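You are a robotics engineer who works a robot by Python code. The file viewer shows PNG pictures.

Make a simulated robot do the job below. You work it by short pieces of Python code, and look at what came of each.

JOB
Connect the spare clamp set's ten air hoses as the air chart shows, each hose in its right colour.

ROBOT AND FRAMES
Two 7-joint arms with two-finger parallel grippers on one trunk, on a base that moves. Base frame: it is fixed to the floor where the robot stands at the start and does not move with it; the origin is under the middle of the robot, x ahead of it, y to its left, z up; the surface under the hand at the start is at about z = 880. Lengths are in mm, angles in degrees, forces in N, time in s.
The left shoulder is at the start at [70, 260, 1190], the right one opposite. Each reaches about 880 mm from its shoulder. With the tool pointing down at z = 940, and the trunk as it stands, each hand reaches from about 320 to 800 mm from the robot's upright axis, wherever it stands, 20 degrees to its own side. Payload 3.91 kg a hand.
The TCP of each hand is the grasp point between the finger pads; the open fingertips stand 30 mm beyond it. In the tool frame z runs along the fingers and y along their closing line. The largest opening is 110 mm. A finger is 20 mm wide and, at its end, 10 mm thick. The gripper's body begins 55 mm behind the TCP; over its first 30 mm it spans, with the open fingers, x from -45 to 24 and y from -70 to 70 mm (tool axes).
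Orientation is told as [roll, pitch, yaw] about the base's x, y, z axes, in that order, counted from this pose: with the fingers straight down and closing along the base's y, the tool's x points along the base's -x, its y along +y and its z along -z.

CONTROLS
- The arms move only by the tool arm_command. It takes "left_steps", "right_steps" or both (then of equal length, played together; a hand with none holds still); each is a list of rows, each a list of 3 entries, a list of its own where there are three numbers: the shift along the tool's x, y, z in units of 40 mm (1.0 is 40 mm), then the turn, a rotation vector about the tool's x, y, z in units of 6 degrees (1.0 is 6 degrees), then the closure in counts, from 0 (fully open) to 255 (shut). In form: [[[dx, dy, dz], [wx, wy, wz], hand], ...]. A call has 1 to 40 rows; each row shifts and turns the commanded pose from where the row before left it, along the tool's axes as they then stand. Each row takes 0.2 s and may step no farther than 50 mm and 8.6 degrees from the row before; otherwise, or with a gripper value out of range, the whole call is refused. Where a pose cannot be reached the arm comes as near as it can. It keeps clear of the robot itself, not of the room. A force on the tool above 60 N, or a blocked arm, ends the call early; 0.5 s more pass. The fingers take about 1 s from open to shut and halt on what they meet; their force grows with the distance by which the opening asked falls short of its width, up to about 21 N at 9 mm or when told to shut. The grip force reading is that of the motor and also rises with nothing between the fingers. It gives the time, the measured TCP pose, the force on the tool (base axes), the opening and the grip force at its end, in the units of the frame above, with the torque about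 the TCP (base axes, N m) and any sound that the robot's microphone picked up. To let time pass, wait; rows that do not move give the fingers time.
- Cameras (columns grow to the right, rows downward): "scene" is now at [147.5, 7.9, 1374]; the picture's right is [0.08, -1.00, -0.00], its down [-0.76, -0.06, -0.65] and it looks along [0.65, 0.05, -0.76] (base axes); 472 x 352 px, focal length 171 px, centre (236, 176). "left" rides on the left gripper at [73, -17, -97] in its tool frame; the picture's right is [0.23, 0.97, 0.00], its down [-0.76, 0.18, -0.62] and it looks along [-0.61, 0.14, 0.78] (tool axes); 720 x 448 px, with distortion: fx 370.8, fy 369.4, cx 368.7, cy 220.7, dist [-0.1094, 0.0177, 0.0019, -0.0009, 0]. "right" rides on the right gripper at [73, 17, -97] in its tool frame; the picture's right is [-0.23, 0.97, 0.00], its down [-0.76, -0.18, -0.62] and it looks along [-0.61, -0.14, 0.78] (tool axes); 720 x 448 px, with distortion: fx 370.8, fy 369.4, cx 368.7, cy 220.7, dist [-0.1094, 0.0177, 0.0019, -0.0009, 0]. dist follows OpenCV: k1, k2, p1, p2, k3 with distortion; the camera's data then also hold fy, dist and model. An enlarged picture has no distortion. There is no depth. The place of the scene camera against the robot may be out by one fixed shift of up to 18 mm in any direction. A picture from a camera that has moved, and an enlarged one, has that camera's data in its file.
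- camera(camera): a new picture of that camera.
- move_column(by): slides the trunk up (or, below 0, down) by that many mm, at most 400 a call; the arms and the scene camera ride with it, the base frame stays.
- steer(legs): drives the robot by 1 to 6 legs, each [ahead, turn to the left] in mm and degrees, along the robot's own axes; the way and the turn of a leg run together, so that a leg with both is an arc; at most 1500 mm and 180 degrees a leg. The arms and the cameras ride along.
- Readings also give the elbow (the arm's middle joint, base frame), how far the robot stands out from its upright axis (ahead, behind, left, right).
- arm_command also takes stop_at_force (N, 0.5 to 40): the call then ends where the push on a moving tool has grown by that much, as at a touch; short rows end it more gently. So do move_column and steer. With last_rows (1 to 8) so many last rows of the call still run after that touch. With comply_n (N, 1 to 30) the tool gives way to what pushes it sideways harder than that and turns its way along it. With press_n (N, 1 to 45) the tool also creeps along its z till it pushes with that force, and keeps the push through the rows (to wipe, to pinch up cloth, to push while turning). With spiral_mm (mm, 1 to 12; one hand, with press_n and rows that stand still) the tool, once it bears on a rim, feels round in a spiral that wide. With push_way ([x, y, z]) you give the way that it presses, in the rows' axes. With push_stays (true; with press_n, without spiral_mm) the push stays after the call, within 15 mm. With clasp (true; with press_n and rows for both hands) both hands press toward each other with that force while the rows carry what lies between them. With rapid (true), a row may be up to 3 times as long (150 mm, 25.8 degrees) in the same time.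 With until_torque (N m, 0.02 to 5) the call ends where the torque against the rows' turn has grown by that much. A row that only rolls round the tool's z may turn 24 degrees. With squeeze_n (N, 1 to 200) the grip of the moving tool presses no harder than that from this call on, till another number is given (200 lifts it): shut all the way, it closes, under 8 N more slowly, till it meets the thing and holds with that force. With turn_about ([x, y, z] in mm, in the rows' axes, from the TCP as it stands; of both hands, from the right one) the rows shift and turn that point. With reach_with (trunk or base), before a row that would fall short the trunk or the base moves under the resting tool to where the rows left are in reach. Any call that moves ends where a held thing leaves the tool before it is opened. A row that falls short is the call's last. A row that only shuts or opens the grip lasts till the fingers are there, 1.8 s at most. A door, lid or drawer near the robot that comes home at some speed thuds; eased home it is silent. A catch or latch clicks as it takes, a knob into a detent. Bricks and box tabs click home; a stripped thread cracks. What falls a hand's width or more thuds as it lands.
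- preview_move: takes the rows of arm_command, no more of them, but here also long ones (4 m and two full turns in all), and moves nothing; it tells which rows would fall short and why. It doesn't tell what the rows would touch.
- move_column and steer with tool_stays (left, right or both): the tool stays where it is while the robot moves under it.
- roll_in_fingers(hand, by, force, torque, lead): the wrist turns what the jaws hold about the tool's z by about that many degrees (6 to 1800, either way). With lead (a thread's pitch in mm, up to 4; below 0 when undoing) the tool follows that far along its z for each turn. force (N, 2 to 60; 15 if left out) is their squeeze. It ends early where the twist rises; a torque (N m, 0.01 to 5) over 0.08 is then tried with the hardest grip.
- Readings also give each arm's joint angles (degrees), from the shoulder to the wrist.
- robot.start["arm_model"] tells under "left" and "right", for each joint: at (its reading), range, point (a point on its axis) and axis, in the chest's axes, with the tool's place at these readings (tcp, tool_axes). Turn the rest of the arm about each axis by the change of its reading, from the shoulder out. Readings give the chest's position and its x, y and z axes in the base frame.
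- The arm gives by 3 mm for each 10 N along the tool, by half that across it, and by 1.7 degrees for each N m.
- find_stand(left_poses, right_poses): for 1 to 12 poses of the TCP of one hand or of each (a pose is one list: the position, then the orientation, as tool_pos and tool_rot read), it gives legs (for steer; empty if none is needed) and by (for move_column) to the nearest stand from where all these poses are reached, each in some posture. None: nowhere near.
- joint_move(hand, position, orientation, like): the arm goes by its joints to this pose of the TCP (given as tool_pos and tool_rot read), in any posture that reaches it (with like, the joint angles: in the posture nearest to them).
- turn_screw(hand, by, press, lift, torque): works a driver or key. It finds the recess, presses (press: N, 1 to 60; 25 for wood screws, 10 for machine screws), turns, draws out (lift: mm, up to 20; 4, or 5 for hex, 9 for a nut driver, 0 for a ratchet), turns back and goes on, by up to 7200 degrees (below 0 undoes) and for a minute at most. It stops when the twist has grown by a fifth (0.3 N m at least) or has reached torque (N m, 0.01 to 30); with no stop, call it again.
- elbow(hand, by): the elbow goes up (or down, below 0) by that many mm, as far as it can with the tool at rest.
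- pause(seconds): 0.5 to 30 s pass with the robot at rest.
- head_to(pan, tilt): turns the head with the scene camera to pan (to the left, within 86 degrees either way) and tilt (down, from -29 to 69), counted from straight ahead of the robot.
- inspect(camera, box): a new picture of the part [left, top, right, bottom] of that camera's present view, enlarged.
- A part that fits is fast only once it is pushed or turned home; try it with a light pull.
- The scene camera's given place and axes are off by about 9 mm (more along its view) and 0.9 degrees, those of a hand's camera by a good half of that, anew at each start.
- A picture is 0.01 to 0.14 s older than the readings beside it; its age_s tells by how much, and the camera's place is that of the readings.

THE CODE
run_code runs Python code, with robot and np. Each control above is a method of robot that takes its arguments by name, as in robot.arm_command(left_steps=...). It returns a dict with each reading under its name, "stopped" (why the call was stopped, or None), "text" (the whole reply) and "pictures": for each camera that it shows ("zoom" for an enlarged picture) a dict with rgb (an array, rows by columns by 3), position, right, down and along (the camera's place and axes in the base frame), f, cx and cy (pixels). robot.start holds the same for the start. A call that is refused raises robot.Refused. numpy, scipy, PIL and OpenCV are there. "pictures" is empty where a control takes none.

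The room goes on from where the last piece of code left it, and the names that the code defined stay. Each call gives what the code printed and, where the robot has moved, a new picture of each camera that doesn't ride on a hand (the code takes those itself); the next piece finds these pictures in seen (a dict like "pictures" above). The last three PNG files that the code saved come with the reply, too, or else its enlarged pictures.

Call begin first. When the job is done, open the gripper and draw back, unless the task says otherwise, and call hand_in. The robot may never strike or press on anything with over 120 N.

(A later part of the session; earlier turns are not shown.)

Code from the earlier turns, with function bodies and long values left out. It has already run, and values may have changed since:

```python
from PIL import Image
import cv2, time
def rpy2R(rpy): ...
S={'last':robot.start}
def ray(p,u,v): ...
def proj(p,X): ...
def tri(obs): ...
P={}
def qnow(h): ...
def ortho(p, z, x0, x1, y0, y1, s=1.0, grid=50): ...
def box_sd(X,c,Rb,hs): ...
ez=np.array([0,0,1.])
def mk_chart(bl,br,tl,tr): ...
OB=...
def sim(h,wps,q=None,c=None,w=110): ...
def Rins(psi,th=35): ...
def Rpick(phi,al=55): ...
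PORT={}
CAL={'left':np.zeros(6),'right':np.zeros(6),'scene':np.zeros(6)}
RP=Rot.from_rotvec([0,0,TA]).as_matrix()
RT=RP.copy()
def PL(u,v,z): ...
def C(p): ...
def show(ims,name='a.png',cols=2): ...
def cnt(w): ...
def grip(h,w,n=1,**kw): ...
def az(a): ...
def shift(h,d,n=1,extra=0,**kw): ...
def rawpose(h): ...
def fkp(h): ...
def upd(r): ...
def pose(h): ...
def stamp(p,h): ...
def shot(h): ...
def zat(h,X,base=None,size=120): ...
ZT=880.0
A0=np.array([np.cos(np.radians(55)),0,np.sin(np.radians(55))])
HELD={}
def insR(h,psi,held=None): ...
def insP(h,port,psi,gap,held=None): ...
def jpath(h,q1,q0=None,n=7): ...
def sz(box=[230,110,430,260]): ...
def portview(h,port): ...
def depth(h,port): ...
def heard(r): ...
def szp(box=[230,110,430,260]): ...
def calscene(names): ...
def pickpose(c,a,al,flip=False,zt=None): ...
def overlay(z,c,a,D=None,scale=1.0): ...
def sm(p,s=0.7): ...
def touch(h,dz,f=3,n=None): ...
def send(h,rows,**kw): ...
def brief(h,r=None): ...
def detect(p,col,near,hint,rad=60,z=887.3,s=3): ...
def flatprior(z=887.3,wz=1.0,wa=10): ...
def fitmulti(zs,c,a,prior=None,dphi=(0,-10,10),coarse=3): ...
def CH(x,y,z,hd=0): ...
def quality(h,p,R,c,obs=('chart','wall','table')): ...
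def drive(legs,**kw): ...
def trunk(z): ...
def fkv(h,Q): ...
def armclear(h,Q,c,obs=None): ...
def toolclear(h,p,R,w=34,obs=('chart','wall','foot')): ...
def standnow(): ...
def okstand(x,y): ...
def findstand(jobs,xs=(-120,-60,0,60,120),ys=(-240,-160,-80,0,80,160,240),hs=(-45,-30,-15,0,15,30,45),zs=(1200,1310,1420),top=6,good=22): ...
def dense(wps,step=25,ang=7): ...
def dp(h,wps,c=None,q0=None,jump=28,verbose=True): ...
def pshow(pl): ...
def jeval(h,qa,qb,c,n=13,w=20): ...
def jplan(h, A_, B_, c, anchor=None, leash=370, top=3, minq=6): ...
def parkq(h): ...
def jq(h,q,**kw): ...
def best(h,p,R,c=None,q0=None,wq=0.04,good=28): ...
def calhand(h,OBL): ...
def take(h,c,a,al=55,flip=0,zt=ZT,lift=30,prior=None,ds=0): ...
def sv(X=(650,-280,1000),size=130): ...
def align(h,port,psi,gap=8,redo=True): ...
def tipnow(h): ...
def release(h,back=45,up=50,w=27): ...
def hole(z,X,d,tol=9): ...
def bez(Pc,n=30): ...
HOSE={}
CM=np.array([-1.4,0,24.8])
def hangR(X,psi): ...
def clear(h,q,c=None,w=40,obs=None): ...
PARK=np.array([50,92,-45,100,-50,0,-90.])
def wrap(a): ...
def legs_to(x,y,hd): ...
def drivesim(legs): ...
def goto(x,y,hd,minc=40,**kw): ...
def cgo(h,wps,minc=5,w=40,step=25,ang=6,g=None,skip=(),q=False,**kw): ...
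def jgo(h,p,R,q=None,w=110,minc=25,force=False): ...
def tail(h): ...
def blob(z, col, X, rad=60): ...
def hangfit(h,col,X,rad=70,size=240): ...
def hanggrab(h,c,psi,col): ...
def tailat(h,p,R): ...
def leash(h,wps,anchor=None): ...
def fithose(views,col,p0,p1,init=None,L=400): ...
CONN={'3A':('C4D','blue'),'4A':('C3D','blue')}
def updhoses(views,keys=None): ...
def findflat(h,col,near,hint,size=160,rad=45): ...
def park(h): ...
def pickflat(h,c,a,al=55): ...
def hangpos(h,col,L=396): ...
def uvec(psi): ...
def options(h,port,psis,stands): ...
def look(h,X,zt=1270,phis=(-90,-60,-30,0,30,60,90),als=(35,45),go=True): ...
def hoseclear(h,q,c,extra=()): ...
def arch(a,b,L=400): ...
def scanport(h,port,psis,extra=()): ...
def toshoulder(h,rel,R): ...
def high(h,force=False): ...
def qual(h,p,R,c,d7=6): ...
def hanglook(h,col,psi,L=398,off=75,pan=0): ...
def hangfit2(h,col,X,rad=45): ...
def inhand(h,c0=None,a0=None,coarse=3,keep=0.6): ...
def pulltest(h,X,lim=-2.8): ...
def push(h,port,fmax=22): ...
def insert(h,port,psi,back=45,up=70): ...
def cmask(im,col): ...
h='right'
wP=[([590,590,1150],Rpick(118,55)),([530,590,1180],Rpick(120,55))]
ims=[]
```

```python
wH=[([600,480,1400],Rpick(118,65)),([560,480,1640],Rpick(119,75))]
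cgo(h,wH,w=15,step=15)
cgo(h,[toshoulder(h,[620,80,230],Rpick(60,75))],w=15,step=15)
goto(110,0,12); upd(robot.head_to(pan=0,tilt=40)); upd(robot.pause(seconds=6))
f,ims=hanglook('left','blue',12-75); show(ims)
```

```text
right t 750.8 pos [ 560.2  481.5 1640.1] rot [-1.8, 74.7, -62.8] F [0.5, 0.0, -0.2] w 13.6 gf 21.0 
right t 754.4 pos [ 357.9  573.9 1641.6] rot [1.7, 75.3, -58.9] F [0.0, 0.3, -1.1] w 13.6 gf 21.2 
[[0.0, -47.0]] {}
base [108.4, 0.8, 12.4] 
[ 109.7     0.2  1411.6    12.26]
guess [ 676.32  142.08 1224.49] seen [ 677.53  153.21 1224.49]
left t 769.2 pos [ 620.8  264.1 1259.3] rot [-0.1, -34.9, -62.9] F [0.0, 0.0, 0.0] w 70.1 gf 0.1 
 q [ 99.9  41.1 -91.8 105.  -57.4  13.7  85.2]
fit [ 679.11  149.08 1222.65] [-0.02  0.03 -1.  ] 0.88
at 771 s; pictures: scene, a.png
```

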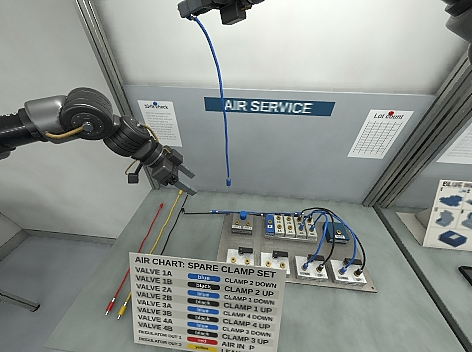

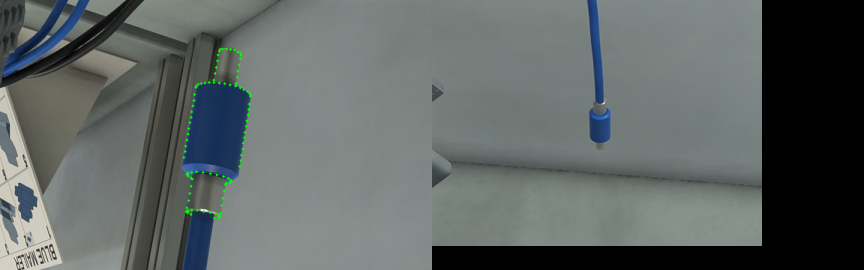

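```python
ims=hanggrab('left',f[0],-63,'blue')[1:]; show(ims)
psi=112; pr,Rr=insP('right','C1D',psi,8); print(pr)
wR=[([660,120,1520],rpy2R([0,50,-120])),([640,60,1450],rpy2R([0,15,-170]))]
wL=[([680,290,1200],Rins(-80,35))]
wR2=[([620,40,1280],rpy2R([0,-15,130])),(pr+[25,0,160],Rr),(pr+[5,-10,50],Rr)]
print(leash('right',wR),sim('right',wR,w=15)); print(sim('left',wL,w=15)); print(sim('right',wR+wR2+[(pr,Rr)],w=15)); pshow(dp('right',[pose('right')]+wR+wR2+[(pr,Rr)],q0=qnow('right')))
```

```text
fit [ 678.86  149.49 1222.66] [ 0. -0. -1.] 0.85
 fit [ 678.49  149.61 1223.34] [ 0.01  0.01 -1.  ] 0.8
left t 776.6 pos [ 671.1  163.8 1243.1] rot [-0.1, -35.0, -62.6] F [-0.3, -0.5, 0.2] w 13.6 gf 20.8 
inhand c [-2.86 -0.2  27.12] angle 54.5 ay -0.006 good [0.9, 0.9, 0.9]
[565.64  90.17 984.45]
(220, 385) (0.0, array([ 134.83,    5.03, -102.85,   85.97,  -82.99,   30.22,   -8.52]), {'chart': (325, 'tool'), 'foot': (487, 'upper'), 'wall': (225, 'tool'), 'table': (473, 'upper'), 'dev': (489, 'tool'), 'lever': (462, 'tool'), 'knob': (464, 'tool'), 'postL': (469, 'tool'), 'postR': (453, 'upper'), 'arm': (110, 'tool'), 'hose': (352, 'tool')})
(0.0, array([  96.46,   31.48, -101.42,   77.43,  -55.93,   30.94,   52.81]), {'chart': (178, 'tool'), 'foot': (325, 'tool'), 'wall': (190, 'tool'), 'table': (301, 'tool'), 'dev': (267, 'tool'), 'lever': (258, 'tool'), 'knob': (252, 'tool'), 'postL': (282, 'wrist'), 'postR': (763, 'tool'), 'arm': (165, 'wrist'), 'hose': (353, 'tool')})
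(0.0, array([ 67.86,  21.07, -98.19,  91.39, -44.3 ,  -0.94,  53.27]), {'chart': (44, 'tool'), 'foot': (74, 'tool'), 'wall': (225, 'tool'), 'table': (85, 'tool'), 'dev': (25, 'tool'), 'lever': (-2, 'tool'), 'knob': (117, 'tool'), 'postL': (469, 'tool'), 'postR': (396, 'upper'), 'arm': (37, 'tool'), 'hose': (51, 'fore')})
cost 35 min q 22.1 n 41 [121.  15. -81.  78. -37.   6. -66.] [ 62.  21. -88.  90. -52.  -4.  49.]
at 777 s; pictures: scene, a.png
```

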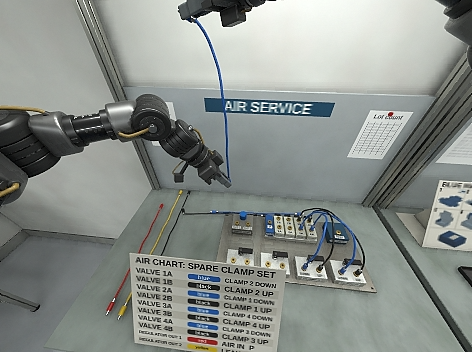

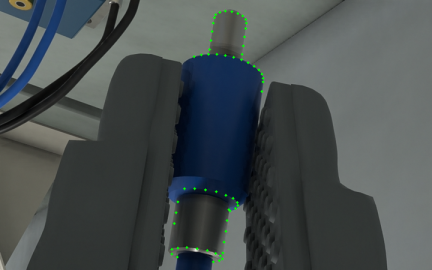

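```python
def drawbox(p,im,b,col=(255,0,255)):
    c,Rb,hs=b; S_=np.array([[i,j,k] for i in(-1,1) for j in(-1,1) for k in(-1,1)]); uv=proj(C(p),c+(S_*hs)@Rb.T)
    for i in range(8):
        for j in range(i):
            if np.abs(S_[i]-S_[j]).sum()==2 and np.abs(uv[[i,j]]).max()<3000: cv2.line(im,tuple(np.round(uv[i]).astype(int).tolist()),tuple(np.round(uv[j]).astype(int).tolist()),col,1)
def lev(i,u=-122,z=956): 
    vc=(RP.T@((PORT[f'C{i}D']+PORT[f'C{i}U'])/2-PORT['1A']))[1]; return (PL(u,vc-20,z),RT,np.array([9,29,5.]))
def up(p,box,k=4):
    l,t,r,b=box; q=dict(p); q['rgb']=cv2.resize(p['rgb'][t:b,l:r],None,fx=k,fy=k,interpolation=cv2.INTER_CUBIC)
    q['f']=p['f']*k; q['fy']=p.get('fy',p['f'])*k; q['cx']=(p['cx']-l)*k; q['cy']=(p['cy']-t)*k; return q
vs=[up(P['r2'],[320,175,430,265]),up(P['r4'],[560,0,720,130],3),zat('scene',PORT['C2U']+[25,0,15],shot('scene'),size=50)]
ims=[]
for v in vs:
    im=np.asarray(v['rgb']).copy()
    for i in (1,2,3): drawbox(v,im,lev(i))
    ims.append(im)
show(ims,cols=3)
```

```text
at 777 s; pictures: a.png
```

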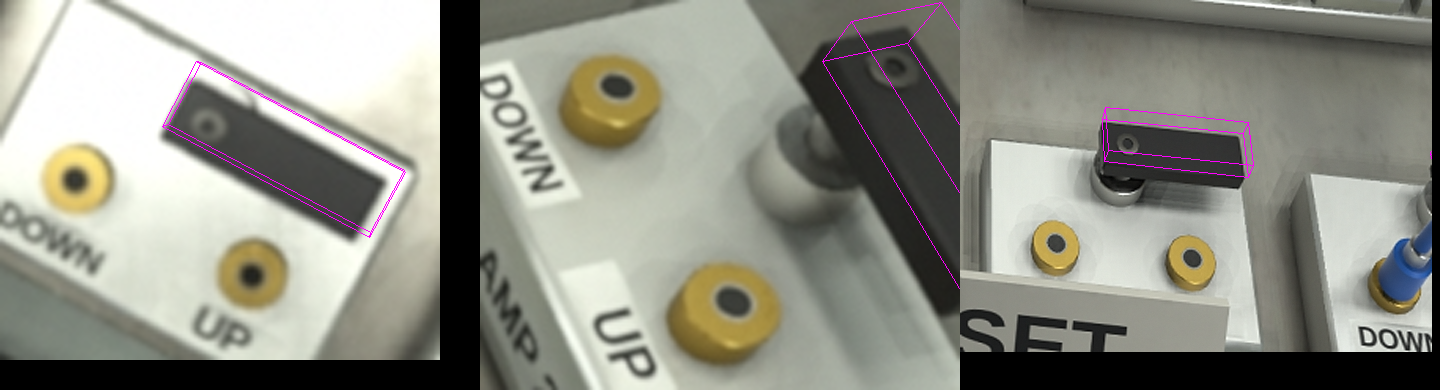

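```python
del OB['lever']
for i in (1,2,3,4):
    vc=(RP.T@((PORT[f'C{i}D']+PORT[f'C{i}U'])/2-PORT['1A']))[1]; OB[f'lev{i}']=(PL(-126.5,vc-18.5,943),RT,np.array([8.5,28,16.]))
def fingerpts(w):
    pts=[]
    for z in np.arange(-55,30.1,2.5):
        th=10 if z>10 else 19
        for x in (-10,-5,0,5,10):
            for y in (w/2,w/2+th/2,w/2+th): pts+=[[x,y,z],[x,-y,z]]
    return np.array(pts)
def fclear(p,R,w,keys):
    X=p+fingerpts(w)@R.T; return min(box_sd(X,*OB[k]).min() for k in keys)
for port,psis in (('C1D',(85,92,98,105,112)),('C1U',(85,92,98,105,112)),('C2D',(50,60,70,80)),('C2U',(30,40,50,60))):
    print(port,[(psi,[round(fclear(*insP('right',port,psi,-13),w,['lev1','lev2','lev3']),1) for w in (14,22,27)]) for psi in psis])
p,R=insP('right','C4U',60,-13); print('C4U done',fclear(p,R,27,['lev4']))
options('right','C1D',(85,92,98,105),[standnow(),(110,0,1410,20),(110,0,1300,12),(60,-160,1410,30)])
```

```text
C1D [(85, [np.float64(-0.1), np.float64(-3.2), np.float64(-5.6)]), (92, [np.float64(-1.7), np.float64(-5.4), np.float64(-7.4)]), (98, [np.float64(-3.7), np.float64(-5.4), np.float64(-5.4)]), (105, [np.float64(-3.4), np.float64(-3.4), np.float64(-3.4)]), (112, [np.float64(-1.3), np.float64(-1.7), np.float64(-1.3)])]
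C1U [(85, [np.float64(-0.9), np.float64(-0.9), np.float64(-1.7)]), (92, [np.float64(-2.1), np.float64(-3.7), np.float64(-3.7)]), (98, [np.float64(-3.5), np.float64(-3.7), np.float64(-3.7)]), (105, [np.float64(-5.4), np.float64(-6.6), np.float64(-5.2)]), (112, [np.float64(-6.6), np.float64(-6.3), np.float64(-5.1)])]
C2D [(50, [np.float64(8.5), np.float64(5.9), np.float64(4.3)]), (60, [np.float64(5.1), np.float64(2.4), np.float64(1.9)]), (70, [np.float64(3.0), np.float64(-0.1), np.float64(-1.0)]), (80, [np.float64(1.3), np.float64(-2.3), np.float64(-3.8)])]
C2U [(30, [np.float64(9.6), np.float64(8.1), np.float64(7.1)]), (40, [np.float64(7.6), np.float64(5.4), np.float64(4.0)]), (50, [np.float64(6.0), np.float64(3.3), np.float64(1.6)]), (60, [np.float64(4.9), np.float64(1.7), np.float64(-0.3)])]
C4U done -0.23408466134154793
[110, 0, 1415, 12] 85:q14/30 h61 c22 w341 | 92:q24/32 h43 c36 w335 | 98:q32/35 h38 c49 w329 | 105:q42/37 h42 c64 w319
[110, 0, 1410, 20] 85:q14/22 h63 c22 w302 | 92:q24/25 h44 c36 w321 | 98:q32/27 h28 c49 w325 | 105:q41/30 h25 c64 w311
[110, 0, 1300, 12] 85:q14/22 h62 c22 w329 | 92:q24/25 h39 c36 w335 | 98:q32/28 h35 c49 w330 | 105:q38/31 h36 c64 w321
[60, -160, 1410, 30] 85:q14/35 h65 c22 w337 | 92:q24/42 h33 c36 w335 | 98:q32/44 h32 c49 w328 | 105:q42/41 h38 c64 w319
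at 777 s; pictures: none, as the robot has not moved
```

```python
def toolortho(h,x=10,s=6):
    p,R=pose(h); z=zat(h,p+R@[10,0,0],size=330); zs=np.arange(40,-60,-1/s); ys=np.arange(-50,50,1/s); Z,Y=np.meshgrid(zs,ys,indexing='ij')
    X=p+np.stack([np.full_like(Z,x),Y,Z],-1).reshape(-1,3)@R.T; uv=proj(C(z),X).reshape(Z.shape+(2,)).astype('float32')
    im=cv2.remap(np.asarray(z['rgb']),uv[...,0],uv[...,1],cv2.INTER_CUBIC); im=np.clip(im*1.5,0,255).astype('uint8')
    for k in range(-50,41,10):
        cv2.line(im,(0,int((40-k)*s)),(im.shape[1],int((40-k)*s)),(255,0,255),1); cv2.putText(im,str(k),(2,int((40-k)*s)-2),0,.4,(255,0,0))
    for k in range(-40,41,10): cv2.line(im,(int((k+50)*s),0),(int((k+50)*s),im.shape[0]),(255,0,255),1); cv2.putText(im,str(k),(int((k+50)*s)+2,12),0,.4,(255,0,0))
    return im
show([toolortho('left')])
```

```text
at 777 s; pictures: a.png
```

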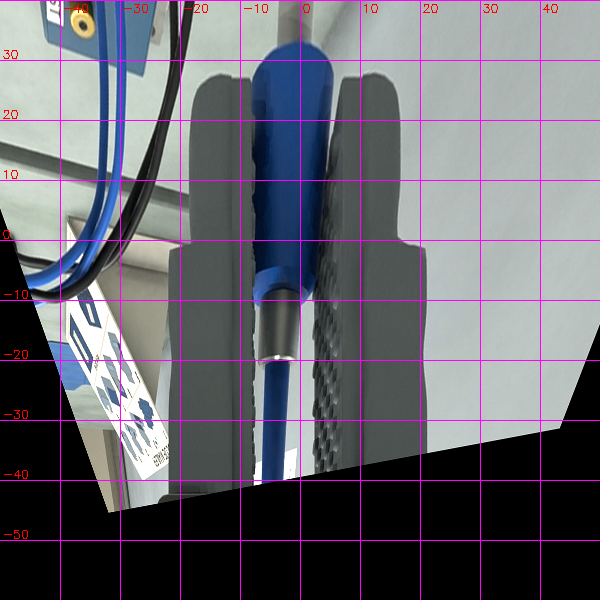

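```python
def fingerpts(w):
    pts=[]
    for z in np.arange(-55,30.1,1.25):
        th=10.3 if z>2.5 else 15
        for x in (-10,-5,0,5,10):
            for y in (w/2,w/2+th/2,w/2+th): pts+=[[x,y,z],[x,-y,z]]
    return np.array(pts)
for held in (HELD['right'],(CM,A0)):
  for port,psis in (('C1D',(85,92,98,105,112,120)),('C1U',(85,92,98,105,112,120)),('C2D',(50,60,70,80)),('C2U',(30,40,50,60))):
    print(port,[(psi,[round(float(fclear(*insP('right',port,psi,-13,held),w,['lev1','lev2','lev3'])),1) for w in (14,20)]) for psi in psis])
```

```text
C1D [(85, [5.3, 2.6]), (92, [2.6, -0.4]), (98, [0.2, -2.8]), (105, [-2.6, -3.4]), (112, [-2.0, -1.3]), (120, [-1.1, -0.4])]
C1U [(85, [4.4, 1.4]), (92, [3.3, 1.9]), (98, [1.3, 1.2]), (105, [-0.5, -0.5]), (112, [-0.8, -2.7]), (120, [-3.4, -5.3])]
C2D [(50, [11.0, 8.0]), (60, [11.4, 8.4]), (70, [10.4, 7.9]), (80, [7.0, 4.4])]
C2U [(30, [9.5, 8.3]), (40, [7.4, 5.8]), (50, [5.8, 3.8]), (60, [4.7, 2.3])]
C1D [(85, [4.8, 2.0]), (92, [2.3, -0.4]), (98, [0.2, -2.2]), (105, [-1.4, -1.2]), (112, [0.4, -0.2]), (120, [1.1, 2.1])]
C1U [(85, [3.6, 0.7]), (92, [2.3, 0.8]), (98, [0.7, 0.6]), (105, [-0.7, -1.2]), (112, [-2.3, -2.6]), (120, [-2.3, -4.2])]
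C2D [(50, [10.9, 7.9]), (60, [11.2, 8.2]), (70, [9.7, 7.4]), (80, [6.5, 4.0])]
C2U [(30, [6.6, 5.4]), (40, [4.7, 3.1]), (50, [3.4, 1.4]), (60, [2.7, 0.3])]
at 777 s; pictures: none, as the robot has not moved
```

```python
upd(robot.head_to(pan=0,tilt=55)); sc=shot('scene')
za=zat('scene',np.array([478,-55,1148.]),sc,size=50); zb=zat('scene',np.array([430,368,1148.]),sc,size=50); zl=shot('left')
ims=[]
for v in (za,zb,zl):
    im=np.asarray(v['rgb']).copy(); drawbox(v,im,(OB['chart'][0],OB['chart'][1],OB['chart'][2]-[3,3,6])); ims.append(im)
show(ims,cols=3)
```

```text
at 778 s; pictures: scene
```

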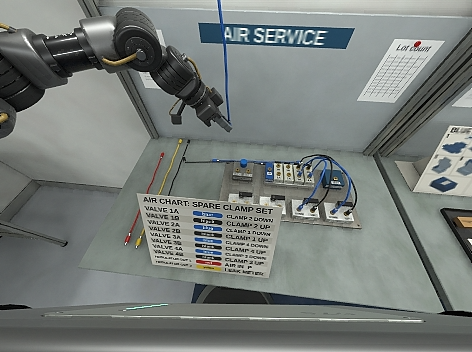

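View /workdir/runs/start0/a.png

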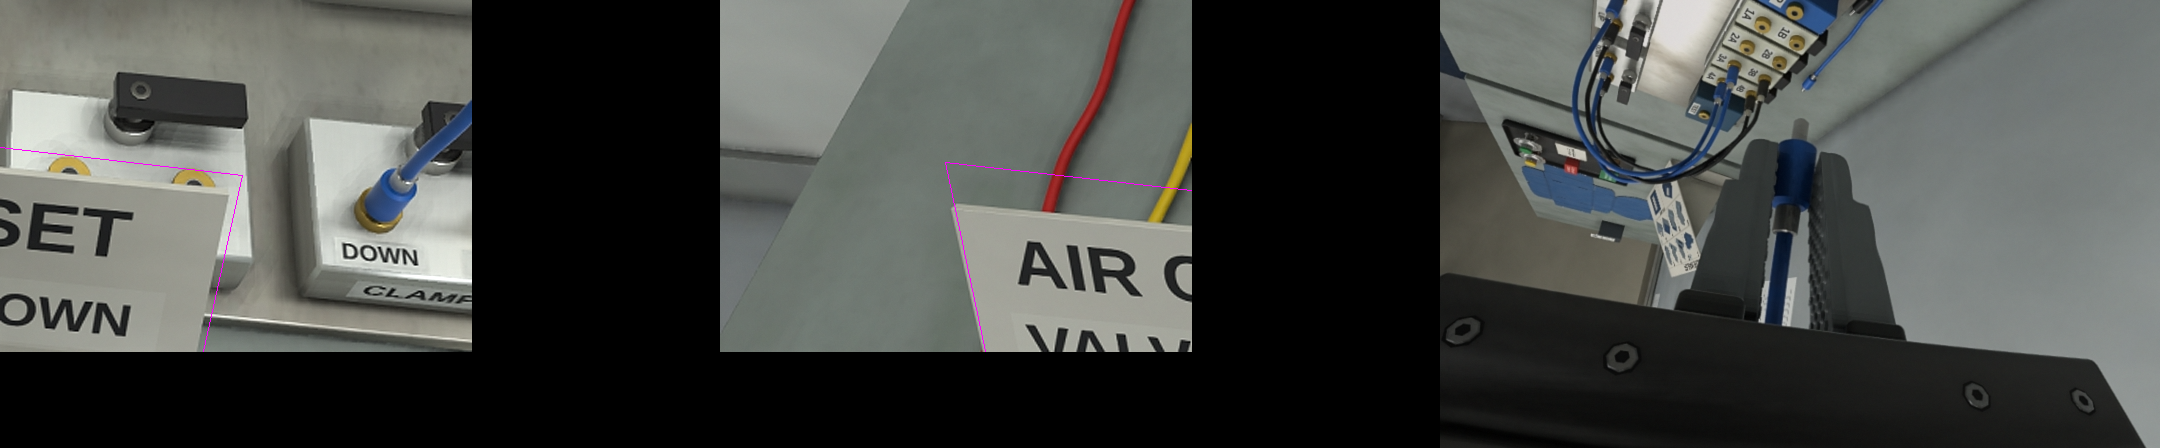

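```python
lb=dict(P['lb']); lb['hand']='left'; s0=dict(P['s0']); s0['hand']='scene'
tr=tri([(C(za),228,195),(C(lb),521.5,109.5),(C(s0),276.5,132.5)]); tl=tri([(C(zb),233,207),(C(lb),158.5,42.5),(C(s0),86,135)]); print(tr,tl)
OB['chart']=mk_chart([272,362,885],[322,-68,885],tl[0],tr[0])
psi=90; pr,Rr=insP('right','C1D',psi,8)
wR2=[([620,40,1280],rpy2R([0,-15,130])),(pr+[35,0,160],Rr),(pr+[0,-10,50],Rr)]
print(sim('right',wR+wR2+[(pr,Rr),(pr-ez*21,Rr)],w=15))
cgo('right',wR,w=15,step=20); print(leash('left',wL)); cgo('left',wL,w=15,step=15); print(leash('right',wR2+[(pr,Rr)]),sim('right',wR2+[(pr,Rr),(pr-ez*21,Rr)],w=15))
upd(robot.head_to(pan=0,tilt=40)); show([sv((620,150,1250),220)])
```

```text
(array([ 474.71,  -52.53, 1143.61]), [1.98, 1.16, 1.65]) (array([ 423.67,  361.98, 1144.58]), [4.4, 0.57, 3.86])
(0.0, array([ 61.73,  23.76, -97.4 ,  98.84, -36.9 , -20.22,  69.13]), {'chart': (22, 'tool'), 'foot': (52, 'tool'), 'wall': (225, 'tool'), 'table': (64, 'tool'), 'dev': (4, 'tool'), 'knob': (134, 'tool'), 'postL': (469, 'tool'), 'postR': (391, 'upper'), 'lev1': (-1, 'tool'), 'lev2': (49, 'tool'), 'lev3': (139, 'tool'), 'lev4': (225, 'upper'), 'arm': (54, 'tool'), 'hose': (47, 'fore')})
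right t 782.1 pos [ 641.2   58.7 1450. ] rot [0.1, 15.0, -170.1] F [0.4, -0.6, 0.3] w 13.6 gf 21.1 
(220, 326)
left t 784.5 pos [ 680.7  290.6 1200.5] rot [0.0, -35.0, -80.1] F [-0.5, 0.1, 0.6] w 13.6 gf 21.5 
(197, 325) (0.0, array([  67.61,   22.6 , -106.47,   99.7 ,  -30.8 ,  -18.5 ,   73.5 ]), {'chart': (22, 'tool'), 'foot': (52, 'tool'), 'wall': (251, 'tool'), 'table': (64, 'tool'), 'dev': (4, 'tool'), 'knob': (134, 'tool'), 'postL': (579, 'tool'), 'postR': (390, 'upper'), 'lev1': (-1, 'tool'), 'lev2': (49, 'tool'), 'lev3': (139, 'tool'), 'lev4': (245, 'fore'), 'arm': (184, 'tool'), 'hose': (50, 'fore')})
at 786 s; pictures: scene, a.png
```

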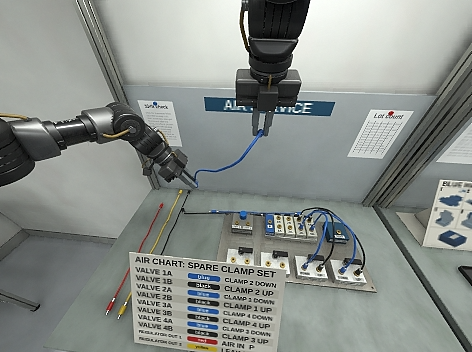

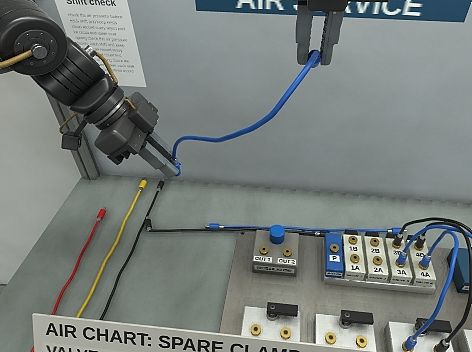

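```python
def show(ims,name='a.png',cols=2):
    H=max(i.shape[0] for i in ims); cols=min(cols,len(ims)); rows=[]
    for i in range(0,len(ims),cols):
        H=max(x.shape[0] for x in ims[i:i+cols]); rows.append(np.hstack([np.pad(x,((0,H-x.shape[0]),(0,4),(0,0))) for x in ims[i:i+cols]]))
    W=max(r.shape[1] for r in rows); im=np.vstack([np.pad(r,((0,4),(0,W-r.shape[1]),(0,0))) for r in rows])
    if W>1500: im=sm(im,1500/W)
    Image.fromarray(im).save(name)
LEV=('dev','lev1','lev2','lev3','lev4')
wR2=[([620,40,1280],rpy2R([0,-15,130])),(pr+[40,0,160],Rr),(pr+[15,-5,50],Rr)]
cgo('right',wR2[:2],w=15,step=15); ims=[sv((600,60,1130),200)]
cgo('right',wR2[2:],w=15,step=12,skip=LEV,stop_at_force=5); ims.append(sv((540,20,1130),120)); ims.append(sm(shot('right'),.7)); print(qnow('right'))
show(ims,cols=3)
```

```text
right t 790.9 pos [ 598.4   88.6 1144.8] rot [-0.2, -35.1, 90.2] F [-0.5, 0.7, 0.3] w 13.6 gf 20.5 
right t 795.8 pos [ 573.5   84.3 1035.2] rot [-0.1, -35.5, 89.9] F [-0.5, -0.6, -0.1] w 13.6 gf 21.2 
[  76.2   24.8 -104.9  106.5  -36.3  -16.3   82.1]
at 796 s; pictures: scene, a.png
```

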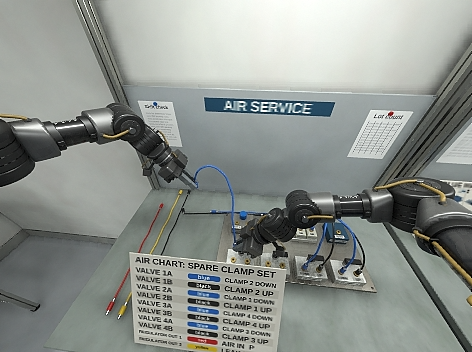

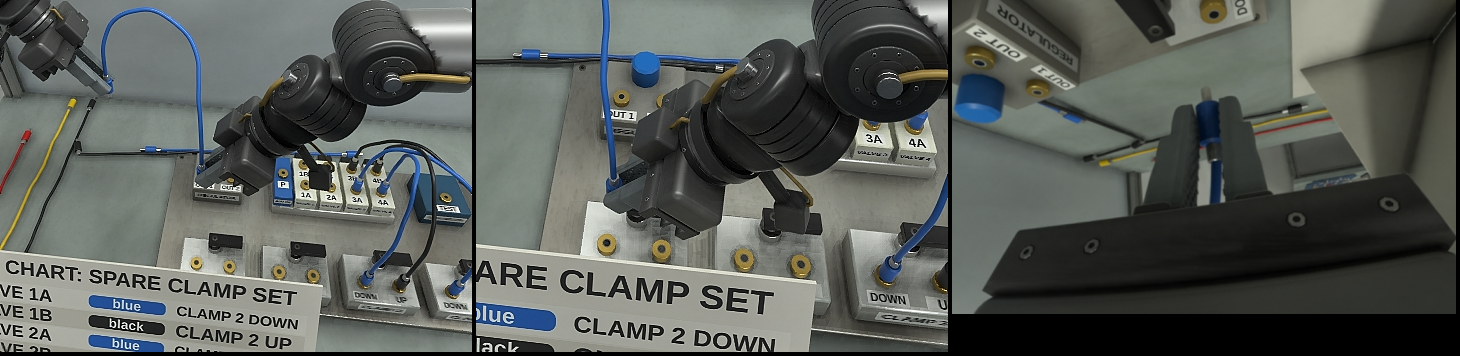

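```python
def align(h,port,psi,gap=8):
    pi,Ri=insP(h,port,psi,gap)
    cgo(h,[(pi,Ri)],step=10,ang=4,w=15,skip=LEV,stop_at_force=6,q=True)
    old=HELD[h]; im=inhand(h,*old)
    z,im2,tip=portview(h,port); c=hole(z,PORT[port],CAL[h],tol=6); X=PORT[port].copy()
    if c:
        o,d=ray(C(z),c[0],c[1]); X=o+d*((X-o)@d); cv2.drawMarker(im2,(int(c[0]),int(c[1])),(255,255,0),0,10,1)
    p,R=pose(h); tilt=R@HELD[h][1]
    print('hole',bool(c),'port corr',X-PORT[port],'tip-port',tip-X,'axis',tilt)
    S['X']=X
    return [im,sm(im2)]
def release(h,back=45,up=50,w=27,side=None):
    if side is not None:
        p,R=pose(h); send(h,[[[float(x) for x in R.T@np.array(side,float)/40],[0,0,0],cnt(w)],[[0,0,0],[0,0,0],cnt(w)],[[0,0,0],[0,0,0],cnt(w)]])
    else: grip(h,w,n=2)
    p,R=pose(h); b=-R[:,2]
    r=shift(h,b*back,n=5,stop_at_force=4)
    if up and not r['stopped']: shift(h,b*20+[0,0,up],n=5,extra=1,stop_at_force=4)
    brief(h)
ims=align('right','C1D',psi); ok=push('right','C1D'); print(ok)
z,im2,tip=portview('right','C1D'); ims.append(sm(z,.6)); show(ims,cols=3)
```

```text
near {'chart': (30, 'wrist'), 'lev1': (8, 'tool')}
inhand c [-5.15 -0.29 26.88] angle 53.6 ay 0.006 good [0.94, 0.94, 0.92]
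hole True port corr [ 2.08 -1.43 -1.72] tip-port [-2.18 -0.11  7.96] axis [ 0.   -0.02 -1.  ]
entered [-0.3  1.6 -5.6] [2.4, 1.4, 2.1] False
   ['heard: snap']
snap True [  0.    2.4 -12.4] [0.9, -0.6, 15.0]
pull [2.0, 1.7, -5.6] depth -11.9
pressed [1.2, 0.3, 11.7] -12.4
True
at 821 s; pictures: scene, a.png
```

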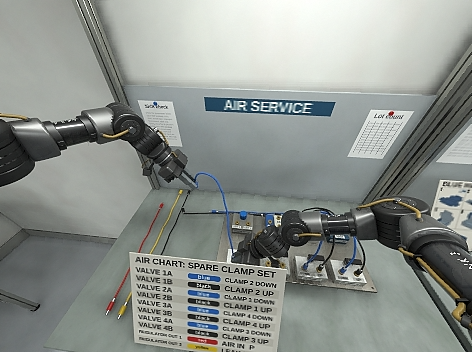

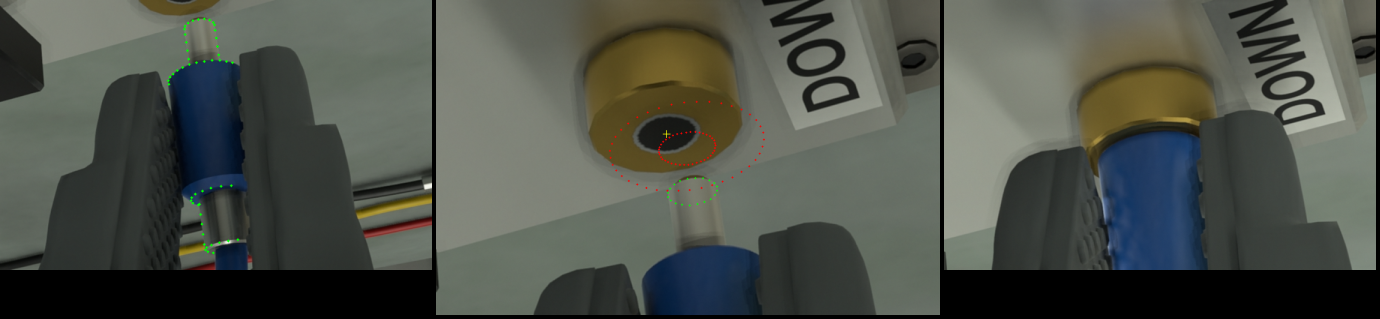

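```python
release('right',back=40,up=0,w=20,side=[-0.7,0,0])
p,R=pose('right'); cgo('right',[(p+[25,-10,60],R),(p+[45,-30,230],R)],w=20,skip=LEV,step=15)
jq('right',PARK,w=20)
HELD['right']=(CM,A0)
sts=[(110,0,1412,hd) for hd in (0,-15,-30,-40)]
options('left','2A',(-130,-120,-110,-100),sts)
for st in sts: print(st,[qual('left',*w,CH(*st))[1].max(initial=-1).round() for w in (pose('left'),([720,140,1200],Rins(-90,35)),([740,0,1170],Rins(-105,35)))])
show([sv((650,100,1050),170)])
```

```text
right t 824.0 pos [560.8  65.2 995.1] rot [0.1, -34.9, 90.1] F [-0.3, 0.8, 0.3] w 19.6 gf 0.1 
right t 828.1 pos [ 605.4   33.5 1225. ] rot [0.2, -34.9, 90.0] F [-0.1, -0.4, 0.0] w 19.6 gf 0.0 
right t 832.2 pos [ 740.2 -491.4 1259.5] rot [3.0, 44.5, -157.0] F [0.4, -0.4, -0.1] w 19.6 gf 0.0 
 q [ 65.7  91.7 -61.1 100.2 -49.8  -0.7 -90.3]
[110, 0, 1412, 0] -130:-- | -120:-- | -110:-- | -100:q4/15 h42 c70 w153
[110, 0, 1412, -15] -130:q5/24 h31 c110 w100 | -120:q25/32 h34 c128 w116 | -110:q33/37 h38 c135 w135 | -100:q39/38 h42 c135 w153
[110, 0, 1412, -30] -130:q34/34 h31 c154 w100 | -120:q38/38 h34 c153 w116 | -110:q44/38 h38 c152 w135 | -100:q43/37 h42 c154 w154
[110, 0, 1412, -40] -130:q39/30 h31 c166 w100 | -120:q42/35 h34 c167 w116 | -110:q43/42 h38 c158 w132 | -100:q45/34 h42 c161 w151
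(110, 0, 1412, 0) [np.float64(28.0), np.float64(37.0), np.float64(29.0)]
(110, 0, 1412, -15) [np.float64(20.0), np.float64(26.0), np.float64(35.0)]
(110, 0, 1412, -30) [np.float64(28.0), np.float64(16.0), np.float64(31.0)]
(110, 0, 1412, -40) [np.float64(25.0), np.float64(25.0), np.float64(19.0)]
at 832 s; pictures: scene, a.png
```

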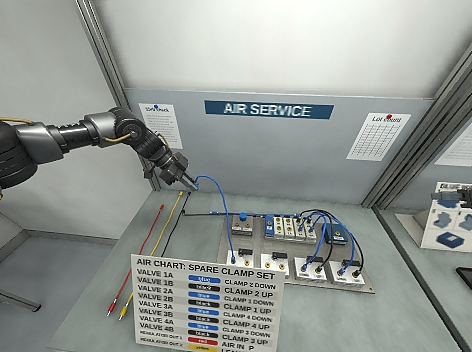

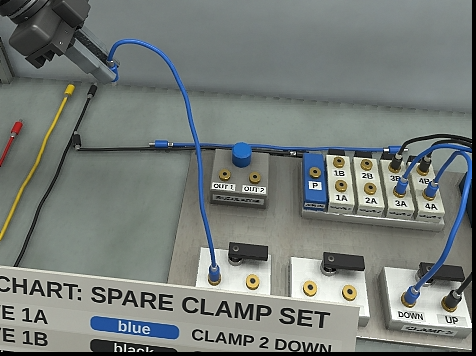

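```python
h='left'
cgo(h,[([720,140,1200],Rins(-90,35))],w=15,step=15); drive([[0,-20]],tool_stays='left')
cgo(h,[([745,0,1170],Rins(-105,35))],w=15,step=15); drive([[0,-17]],tool_stays='left'); print(qnow(h),standnow())
upd(robot.head_to(pan=22,tilt=52)); ims=[sv((680,0,1050),150)]
psi=-120; pl_,Rl=insP(h,'2A',psi,8); u=uvec(psi)
w2=[(pl_-u*40+[0,0,100],Rl),(pl_-u*20+[0,0,40],Rl)]; print(leash(h,w2,PORT['C1D']+ez*34),sim(h,w2+[(pl_,Rl)],w=15))
cgo(h,w2,w=15,step=12,stop_at_force=4); ims.append(sv((680,0,1030),130)); show(ims)
```

```text
left t 835.0 pos [ 719.7  139.9 1198.9] rot [-0.2, -34.8, -89.5] F [0.5, -0.9, 0.3] w 13.6 gf 21.0 
base [108.7, 1.6, -8.0] 
left t 841.4 pos [ 744.9    0.8 1170.2] rot [-0.3, -35.1, -104.6] F [-0.7, 0.2, 0.1] w 13.6 gf 20.7 
base [107.3, -1.5, -24.9] 
[  93.4   49.7 -100.6   92.3  -52.6   22.    58.5] [ 109.5   -0.6 1414.   -24.7]
(286, 304) (0.1, array([  78.42,   25.4 , -109.69,   57.79,  -43.39,   33.62,   36.53]), {'chart': (159, 'upper'), 'foot': (212, 'tool'), 'wall': (92, 'wrist'), 'table': (105, 'tool'), 'dev': (45, 'tool'), 'knob': (73, 'tool'), 'postL': (348, 'upper'), 'postR': (444, 'tool'), 'lev1': (154, 'tool'), 'lev2': (108, 'tool'), 'lev3': (127, 'tool'), 'lev4': (222, 'tool'), 'arm': (390, 'upper'), 'hose': (34, 'tool')})
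left t 852.7 pos [ 762.   -72.8 1043.6] rot [-0.1, -35.2, -119.7] F [-0.4, -0.3, -0.6] w 13.6 gf 20.9
at 853 s; pictures: scene, a.png
```

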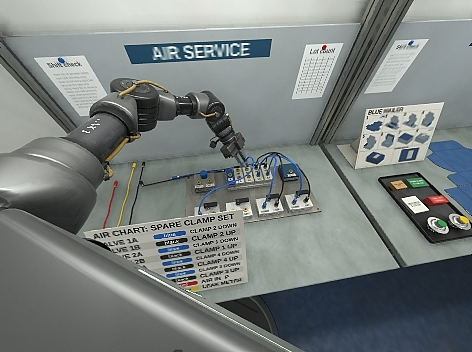

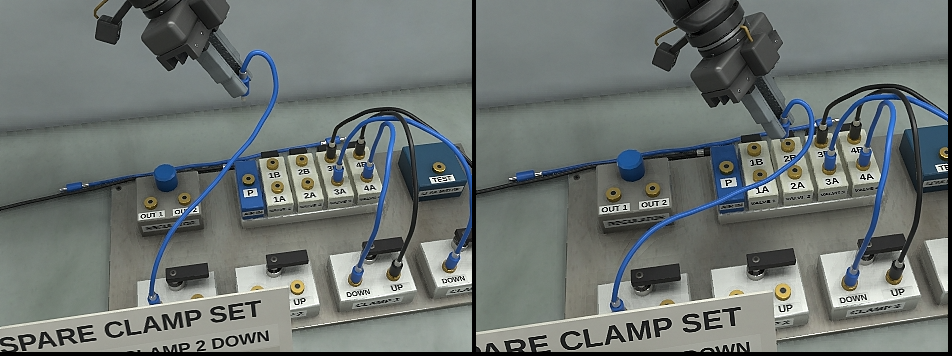

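```python
ok,ims=insert(h,'2A',psi); ims.append(sv((680,0,1010),120)); show(ims,cols=3)
```

```text
inhand c [-2.55 -0.29 26.31] angle 52.8 ay -0.009 good [0.85, 0.82, 0.87]
hole True port corr [ 1.59 -0.4  -0.39] tip-port [-1.67  1.27  7.86] axis [ 0.01  0.02 -1.  ]
entered [ 0.8 -0.5 -4.5] [-0.1, 0.9, 3.5] False
   ['heard: snap']
snap True [ -0.6  -0.3 -11.3] [-0.1, 2.9, 15.9]
pull [-1.6, -1.3, -3.5] depth -10.1
pressed [-2.9, -2.7, 9.3] -10.8
OK
left t 891.2 pos [ 772.   -57.2 1104.4] rot [-0.1, -35.5, -120.3] F [-0.2, -0.6, 0.6] w 27.7 gf 0.0
at 891 s; pictures: scene, a.png
```

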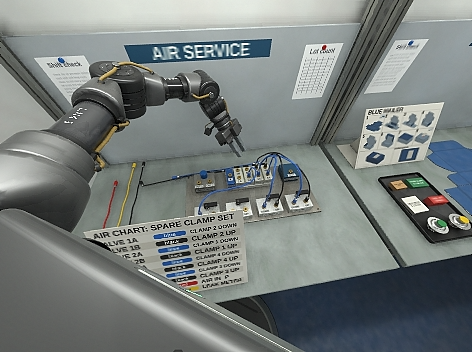

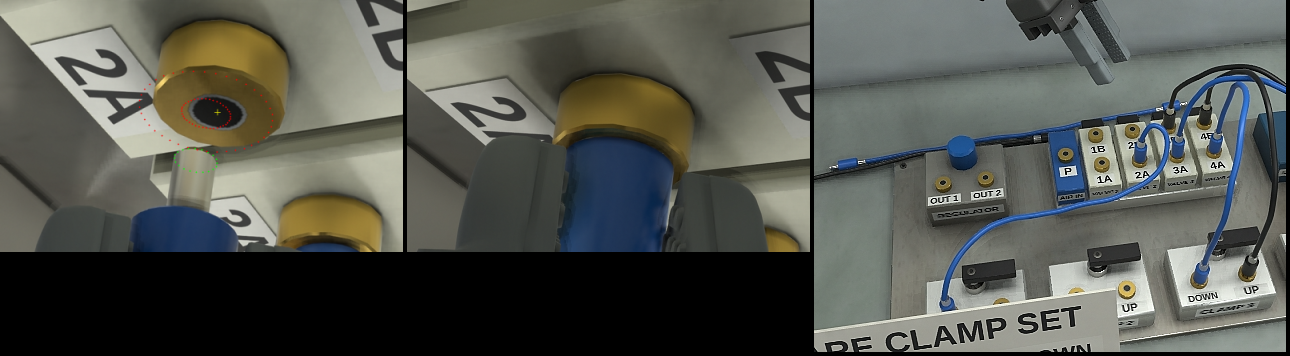

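```python
cgo('left',[([770,-10,1250],Rins(-115,25))],w=30)
PT=look('left',[700,60],zt=1240); zs=zat('scene',np.array([680,0,1000.]),shot('scene'),size=140)
CONN['2A']=('C1D','blue'); ims=updhoses([PT,zs],['2A']); print(np.round(HOSE['2A'][::3]).tolist())
PL2=look('left',[830,330],zt=1200)
show([sm(ims[0],.8),ims[1]],'b.png'); ortho(C(PL2),887,650,1000,0,650,s=1.6).save('a.png')
```

```text
left t 893.3 pos [ 771.1  -11.1 1249.5] rot [0.3, -25.0, -114.8] F [0.5, 0.6, 0.2] w 27.7 gf 0.1 
left t 898.1 pos [ 699.9   41.  1239.3] rot [0.1, 45.0, 90.3] F [-0.5, -0.1, 0.7] w 109.9 gf 0.1 
 q [  73.7   64.7  -62.8  113.8  -60.8   11.5 -103.5]
2A 339 apex [ 669.   -3. 1053.]
[[743.0, -104.0, 986.0], [736.0, -115.0, 1029.0], [726.0, -105.0, 1057.0], [712.0, -79.0, 1069.0], [693.0, -43.0, 1067.0], [669.0, -3.0, 1053.0], [642.0, 36.0, 1030.0], [615.0, 70.0, 1005.0], [588.0, 95.0, 981.0], [568.0, 108.0, 968.0]]
left t 901.0 pos [ 850.3  330.7 1200.9] rot [-0.1, 44.8, 179.7] F [0.1, 0.4, -0.4] w 109.9 gf 0.1 
 q [ 50.2  81.2 -47.7 104.6 -57.8 -34.3 -57.1]
at 901 s; pictures: scene, b.png, a.png
```

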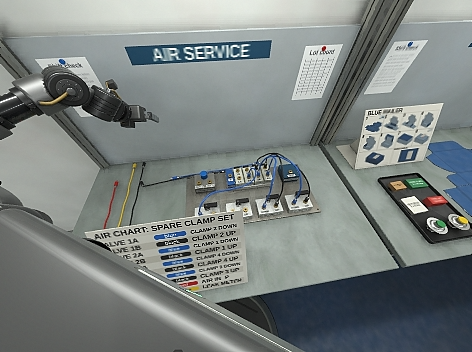

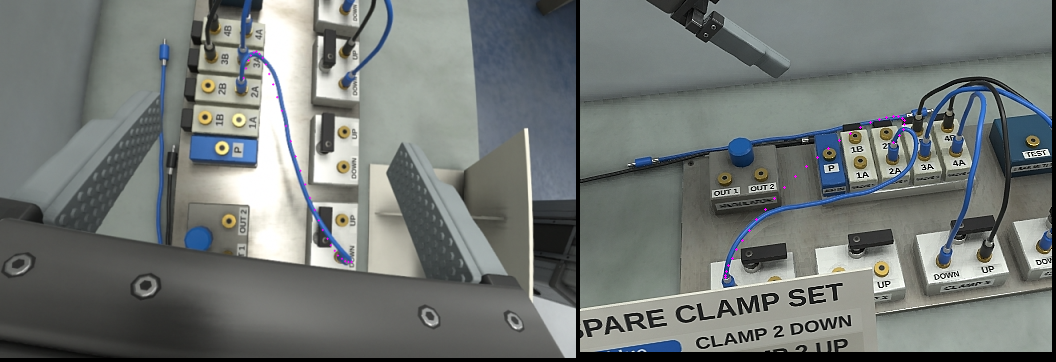

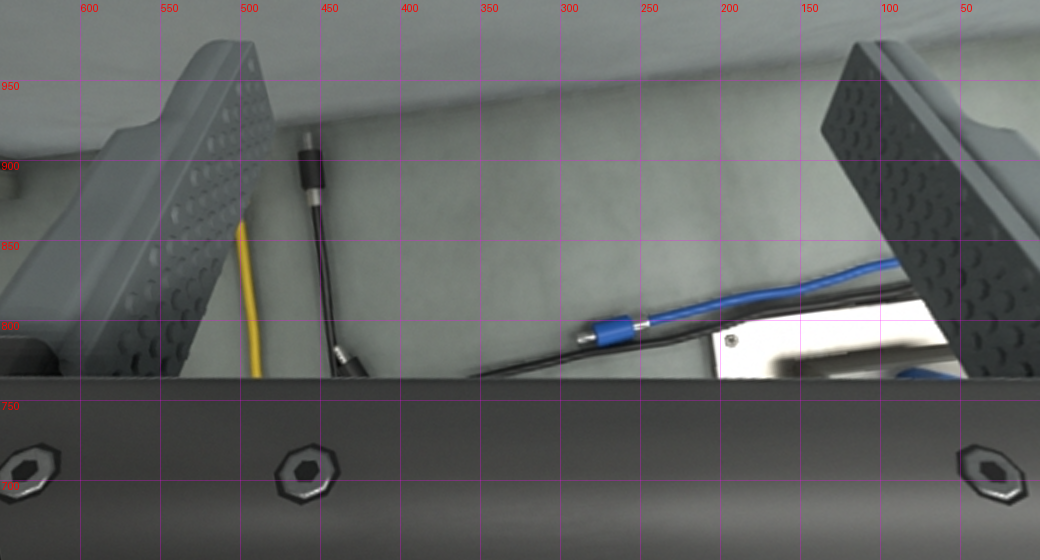

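```python
HOSE['2A']=bez([PORT['2A']+ez*34,np.array([735,-170,1090.]),np.array([660,-60,880.]),np.array([630,60,1050.]),PORT['C1D']+ez*34])
h='left'; pk=pickpose(np.array([894,456,887.3]),uvec(5),55,0,ZT); p,R=pk
for hd in (-25,-20,-15,-10): print(hd,[qual(h,p+ez*dz,R,CH(110,0,1414,hd))[1].max(initial=-1).round() for dz in (0,90,170)])
goto(110,0,-18); grip(h,34); jgo(h,p+[-30,0,190],R,w=34); print(sim(h,[(p+[0,0,70],R),(p,R)],w=34)); cgo(h,[(p+[0,0,90],R)])
cB,aB,im=findflat(h,'black',[894,456],5,rad=25); show([im,sv((820,440,950),120)])
```

```text
-25 [np.float64(40.0), np.float64(37.0), np.float64(21.0)]
-20 [np.float64(45.0), np.float64(42.0), np.float64(36.0)]
-15 [np.float64(43.0), np.float64(45.0), np.float64(42.0)]
-10 [np.float64(36.0), np.float64(49.0), np.float64(50.0)]
[[0.0, 7.0]] {'wall': (64, 'left', 'tool')}
base [110.8, -1.0, -18.0] 
[ 110.      0.4  1417.8   -18.02]
left t 905.7 pos [ 846.6  455.  1095.2] rot [0.4, 54.9, -174.7] F [0.2, -0.5, -0.1] w 34.0 gf 0.0 
 q [ 12.3  72.4 -25.7  89.9 -18.2 -31.4 -89.4]
(0.1, array([  21.94,   47.62,  -36.11,   49.12,   -1.48,  -10.88, -111.72]), {'chart': (16, 'upper'), 'foot': (180, 'fore'), 'wall': (25, 'tool'), 'table': (9, 'tool'), 'dev': (204, 'tool'), 'knob': (250, 'tool'), 'postL': (142, 'tool'), 'postR': (912, 'tool'), 'lev1': (316, 'wrist'), 'lev2': (441, 'wrist'), 'lev3': (567, 'tool'), 'lev4': (693, 'tool'), 'arm': (390, 'upper'), 'hose': (309, 'fore')})
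left t 907.1 pos [876.  453.4 995.8] rot [-0.5, 54.7, -175.3] F [-0.3, 0.5, -0.4] w 34.0 gf 0.0 
  near {'wall': (26, 'tool')}
plug [892.09 453.49 887.28] 6.6 0.72
at 907 s; pictures: scene, a.png
```

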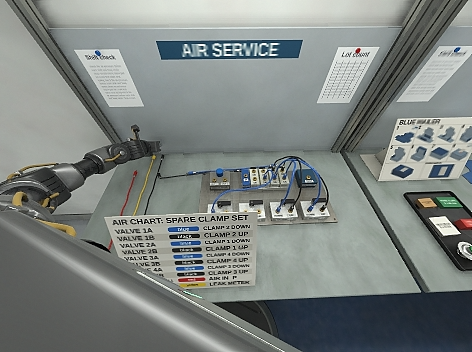

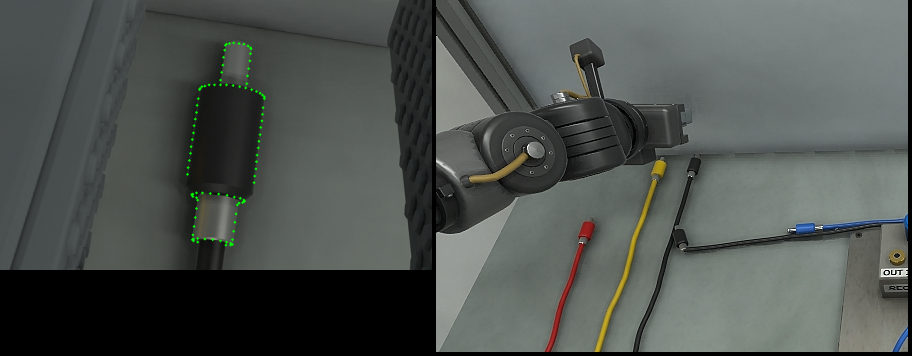

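```python
print(S['last']['left_elbow']); upd(robot.elbow(hand='left',by=70)); print(S['last']['left_elbow'],qnow(h))
p,R=pickpose(cB,aB,55,0,ZT); e,q,c=sim(h,[(p,R)],w=34); print(e,q,c['chart'],c['wall']); assert c['chart'][0]>40
ims=pickflat(h,cB,aB); print(clear(h,qnow(h))['chart'])
wH=[([800,450,1100],Rpick(5,55)),([680,470,1380],Rpick(-15,65)),([660,440,1640],Rpick(-45,75))]
print(sim(h,wH,w=15)); pshow(dp(h,[pose(h)]+wH,q0=qnow(h))); show(ims)
```

```text
[442.9, 497.2, 1224.4]
[479.1, 507.2, 1288.0] [ 44.2  67.1 -79.8  71.2   0.3 -22.5 -80.6]
0.0 [ 38.52  55.04 -81.67  52.03   8.56 -16.07 -79.74] (55, 'upper') (27, 'tool')
left t 911.9 pos [875.4 453.5 930.8] rot [-0.4, 55.3, -173.9] F [-0.9, -0.1, -0.1] w 34.0 gf 0.1 
  near {'wall': (27, 'tool')}
[894.35 454.6  887.14] 6.6 0.7
 touch False [875.7 453.  905.5] plan z 905.7
left t 915.3 pos [875.1 452.3 906. ] rot [0.0, 55.5, -173.3] F [-1.1, 1.7, 2.8] w 13.6 gf 21.2 
inhand c [-4.85 -0.41 25.15] angle 53.6 ay 0.029 good [0.77, 0.89, 0.83]
(75, 'upper')
(0.0, array([ 42.78, 125.27, -24.28,  92.92, -14.51,  50.79, -66.69]), {'chart': (96, 'upper'), 'foot': (224, 'wrist'), 'wall': (36, 'tool'), 'table': (62, 'tool'), 'dev': (204, 'tool'), 'knob': (245, 'tool'), 'postL': (151, 'tool'), 'postR': (910, 'tool'), 'lev1': (321, 'wrist'), 'lev2': (438, 'tool'), 'lev3': (560, 'tool'), 'lev4': (687, 'tool'), 'arm': (390, 'upper'), 'hose': (319, 'wrist')})
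cost 59 min q 14.1 n 33 [ 39.  59. -80.  59.   7. -19. -81.] [ 45. 122. -20.  92. -24.  50. -71.]
at 916 s; pictures: scene, a.png
```

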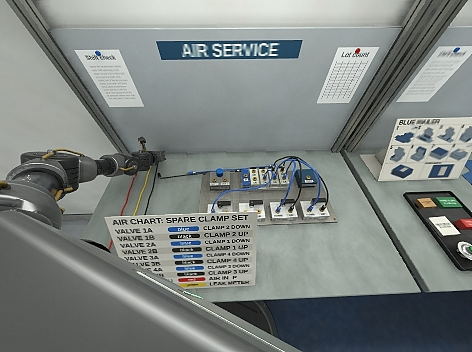

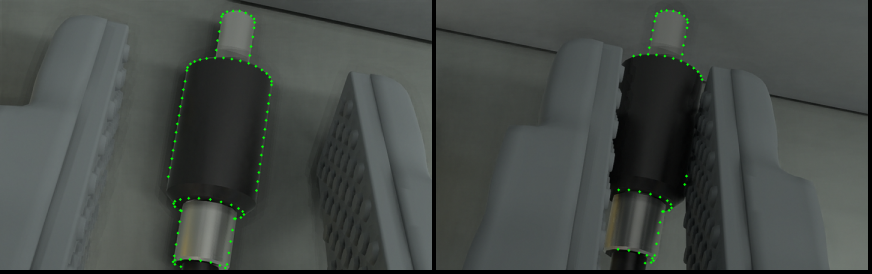

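```python
cgo(h,[([790,450,1110],Rpick(5,55))],w=15,step=15); ims=[sv((750,420,950),130)]
drive([[0,29]],tool_stays='left'); print(qnow(h),standnow())
wH=[([680,470,1380],Rpick(-15,65)),([640,440,1640],Rpick(-35,75))]
cgo(h,wH,w=15,step=15); print(qnow(h))
cgo('left',[toshoulder('left',[560,200,230],Rpick(-55,75)),toshoulder('left',[620,-60,230],Rpick(-60,75))],w=15,step=15)
upd(robot.head_to(pan=0,tilt=40)); upd(robot.pause(seconds=7))
f,ims2=hanglook('right','black',11+75); show(ims+ims2,cols=3)
```

```text
left t 919.7 pos [ 790.   451.3 1109.7] rot [0.2, 54.9, -174.6] F [0.6, -0.2, -0.5] w 13.6 gf 21.0 
base [106.1, -2.3, 11.0] 
[ 64.   41.1 -73.2  79.  -25.8 -33.8 -89.9] [ 109.2    -1.2  1409.9    11.02]
left t 933.1 pos [ 643.   441.8 1640.4] rot [0.7, 75.0, 145.1] F [0.4, 0.1, -0.3] w 13.5 gf 20.8 
[112.4  53.5 -54.4  79.7 -69.2  18.8 -89.9]
left t 939.4 pos [ 731.4   60.  1635.5] rot [-0.2, 75.2, 131.1] F [0.3, -0.2, -0.5] w 13.5 gf 21.1 
guess [ 684.44  114.63 1218.81] seen [ 682.86  109.71 1218.81]
right t 952.4 pos [ 674.5  -15.4 1254.2] rot [-0.1, -34.8, 86.0] F [0.1, -0.1, 0.5] w 69.6 gf 0.0 
 q [ 99.9  38.  -92.5 106.1 -56.   11.   88.9]
fit [ 690.12  109.79 1216.74] [-0.01 -0.05 -1.  ] 0.86
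at 954 s; pictures: scene, a.png
```

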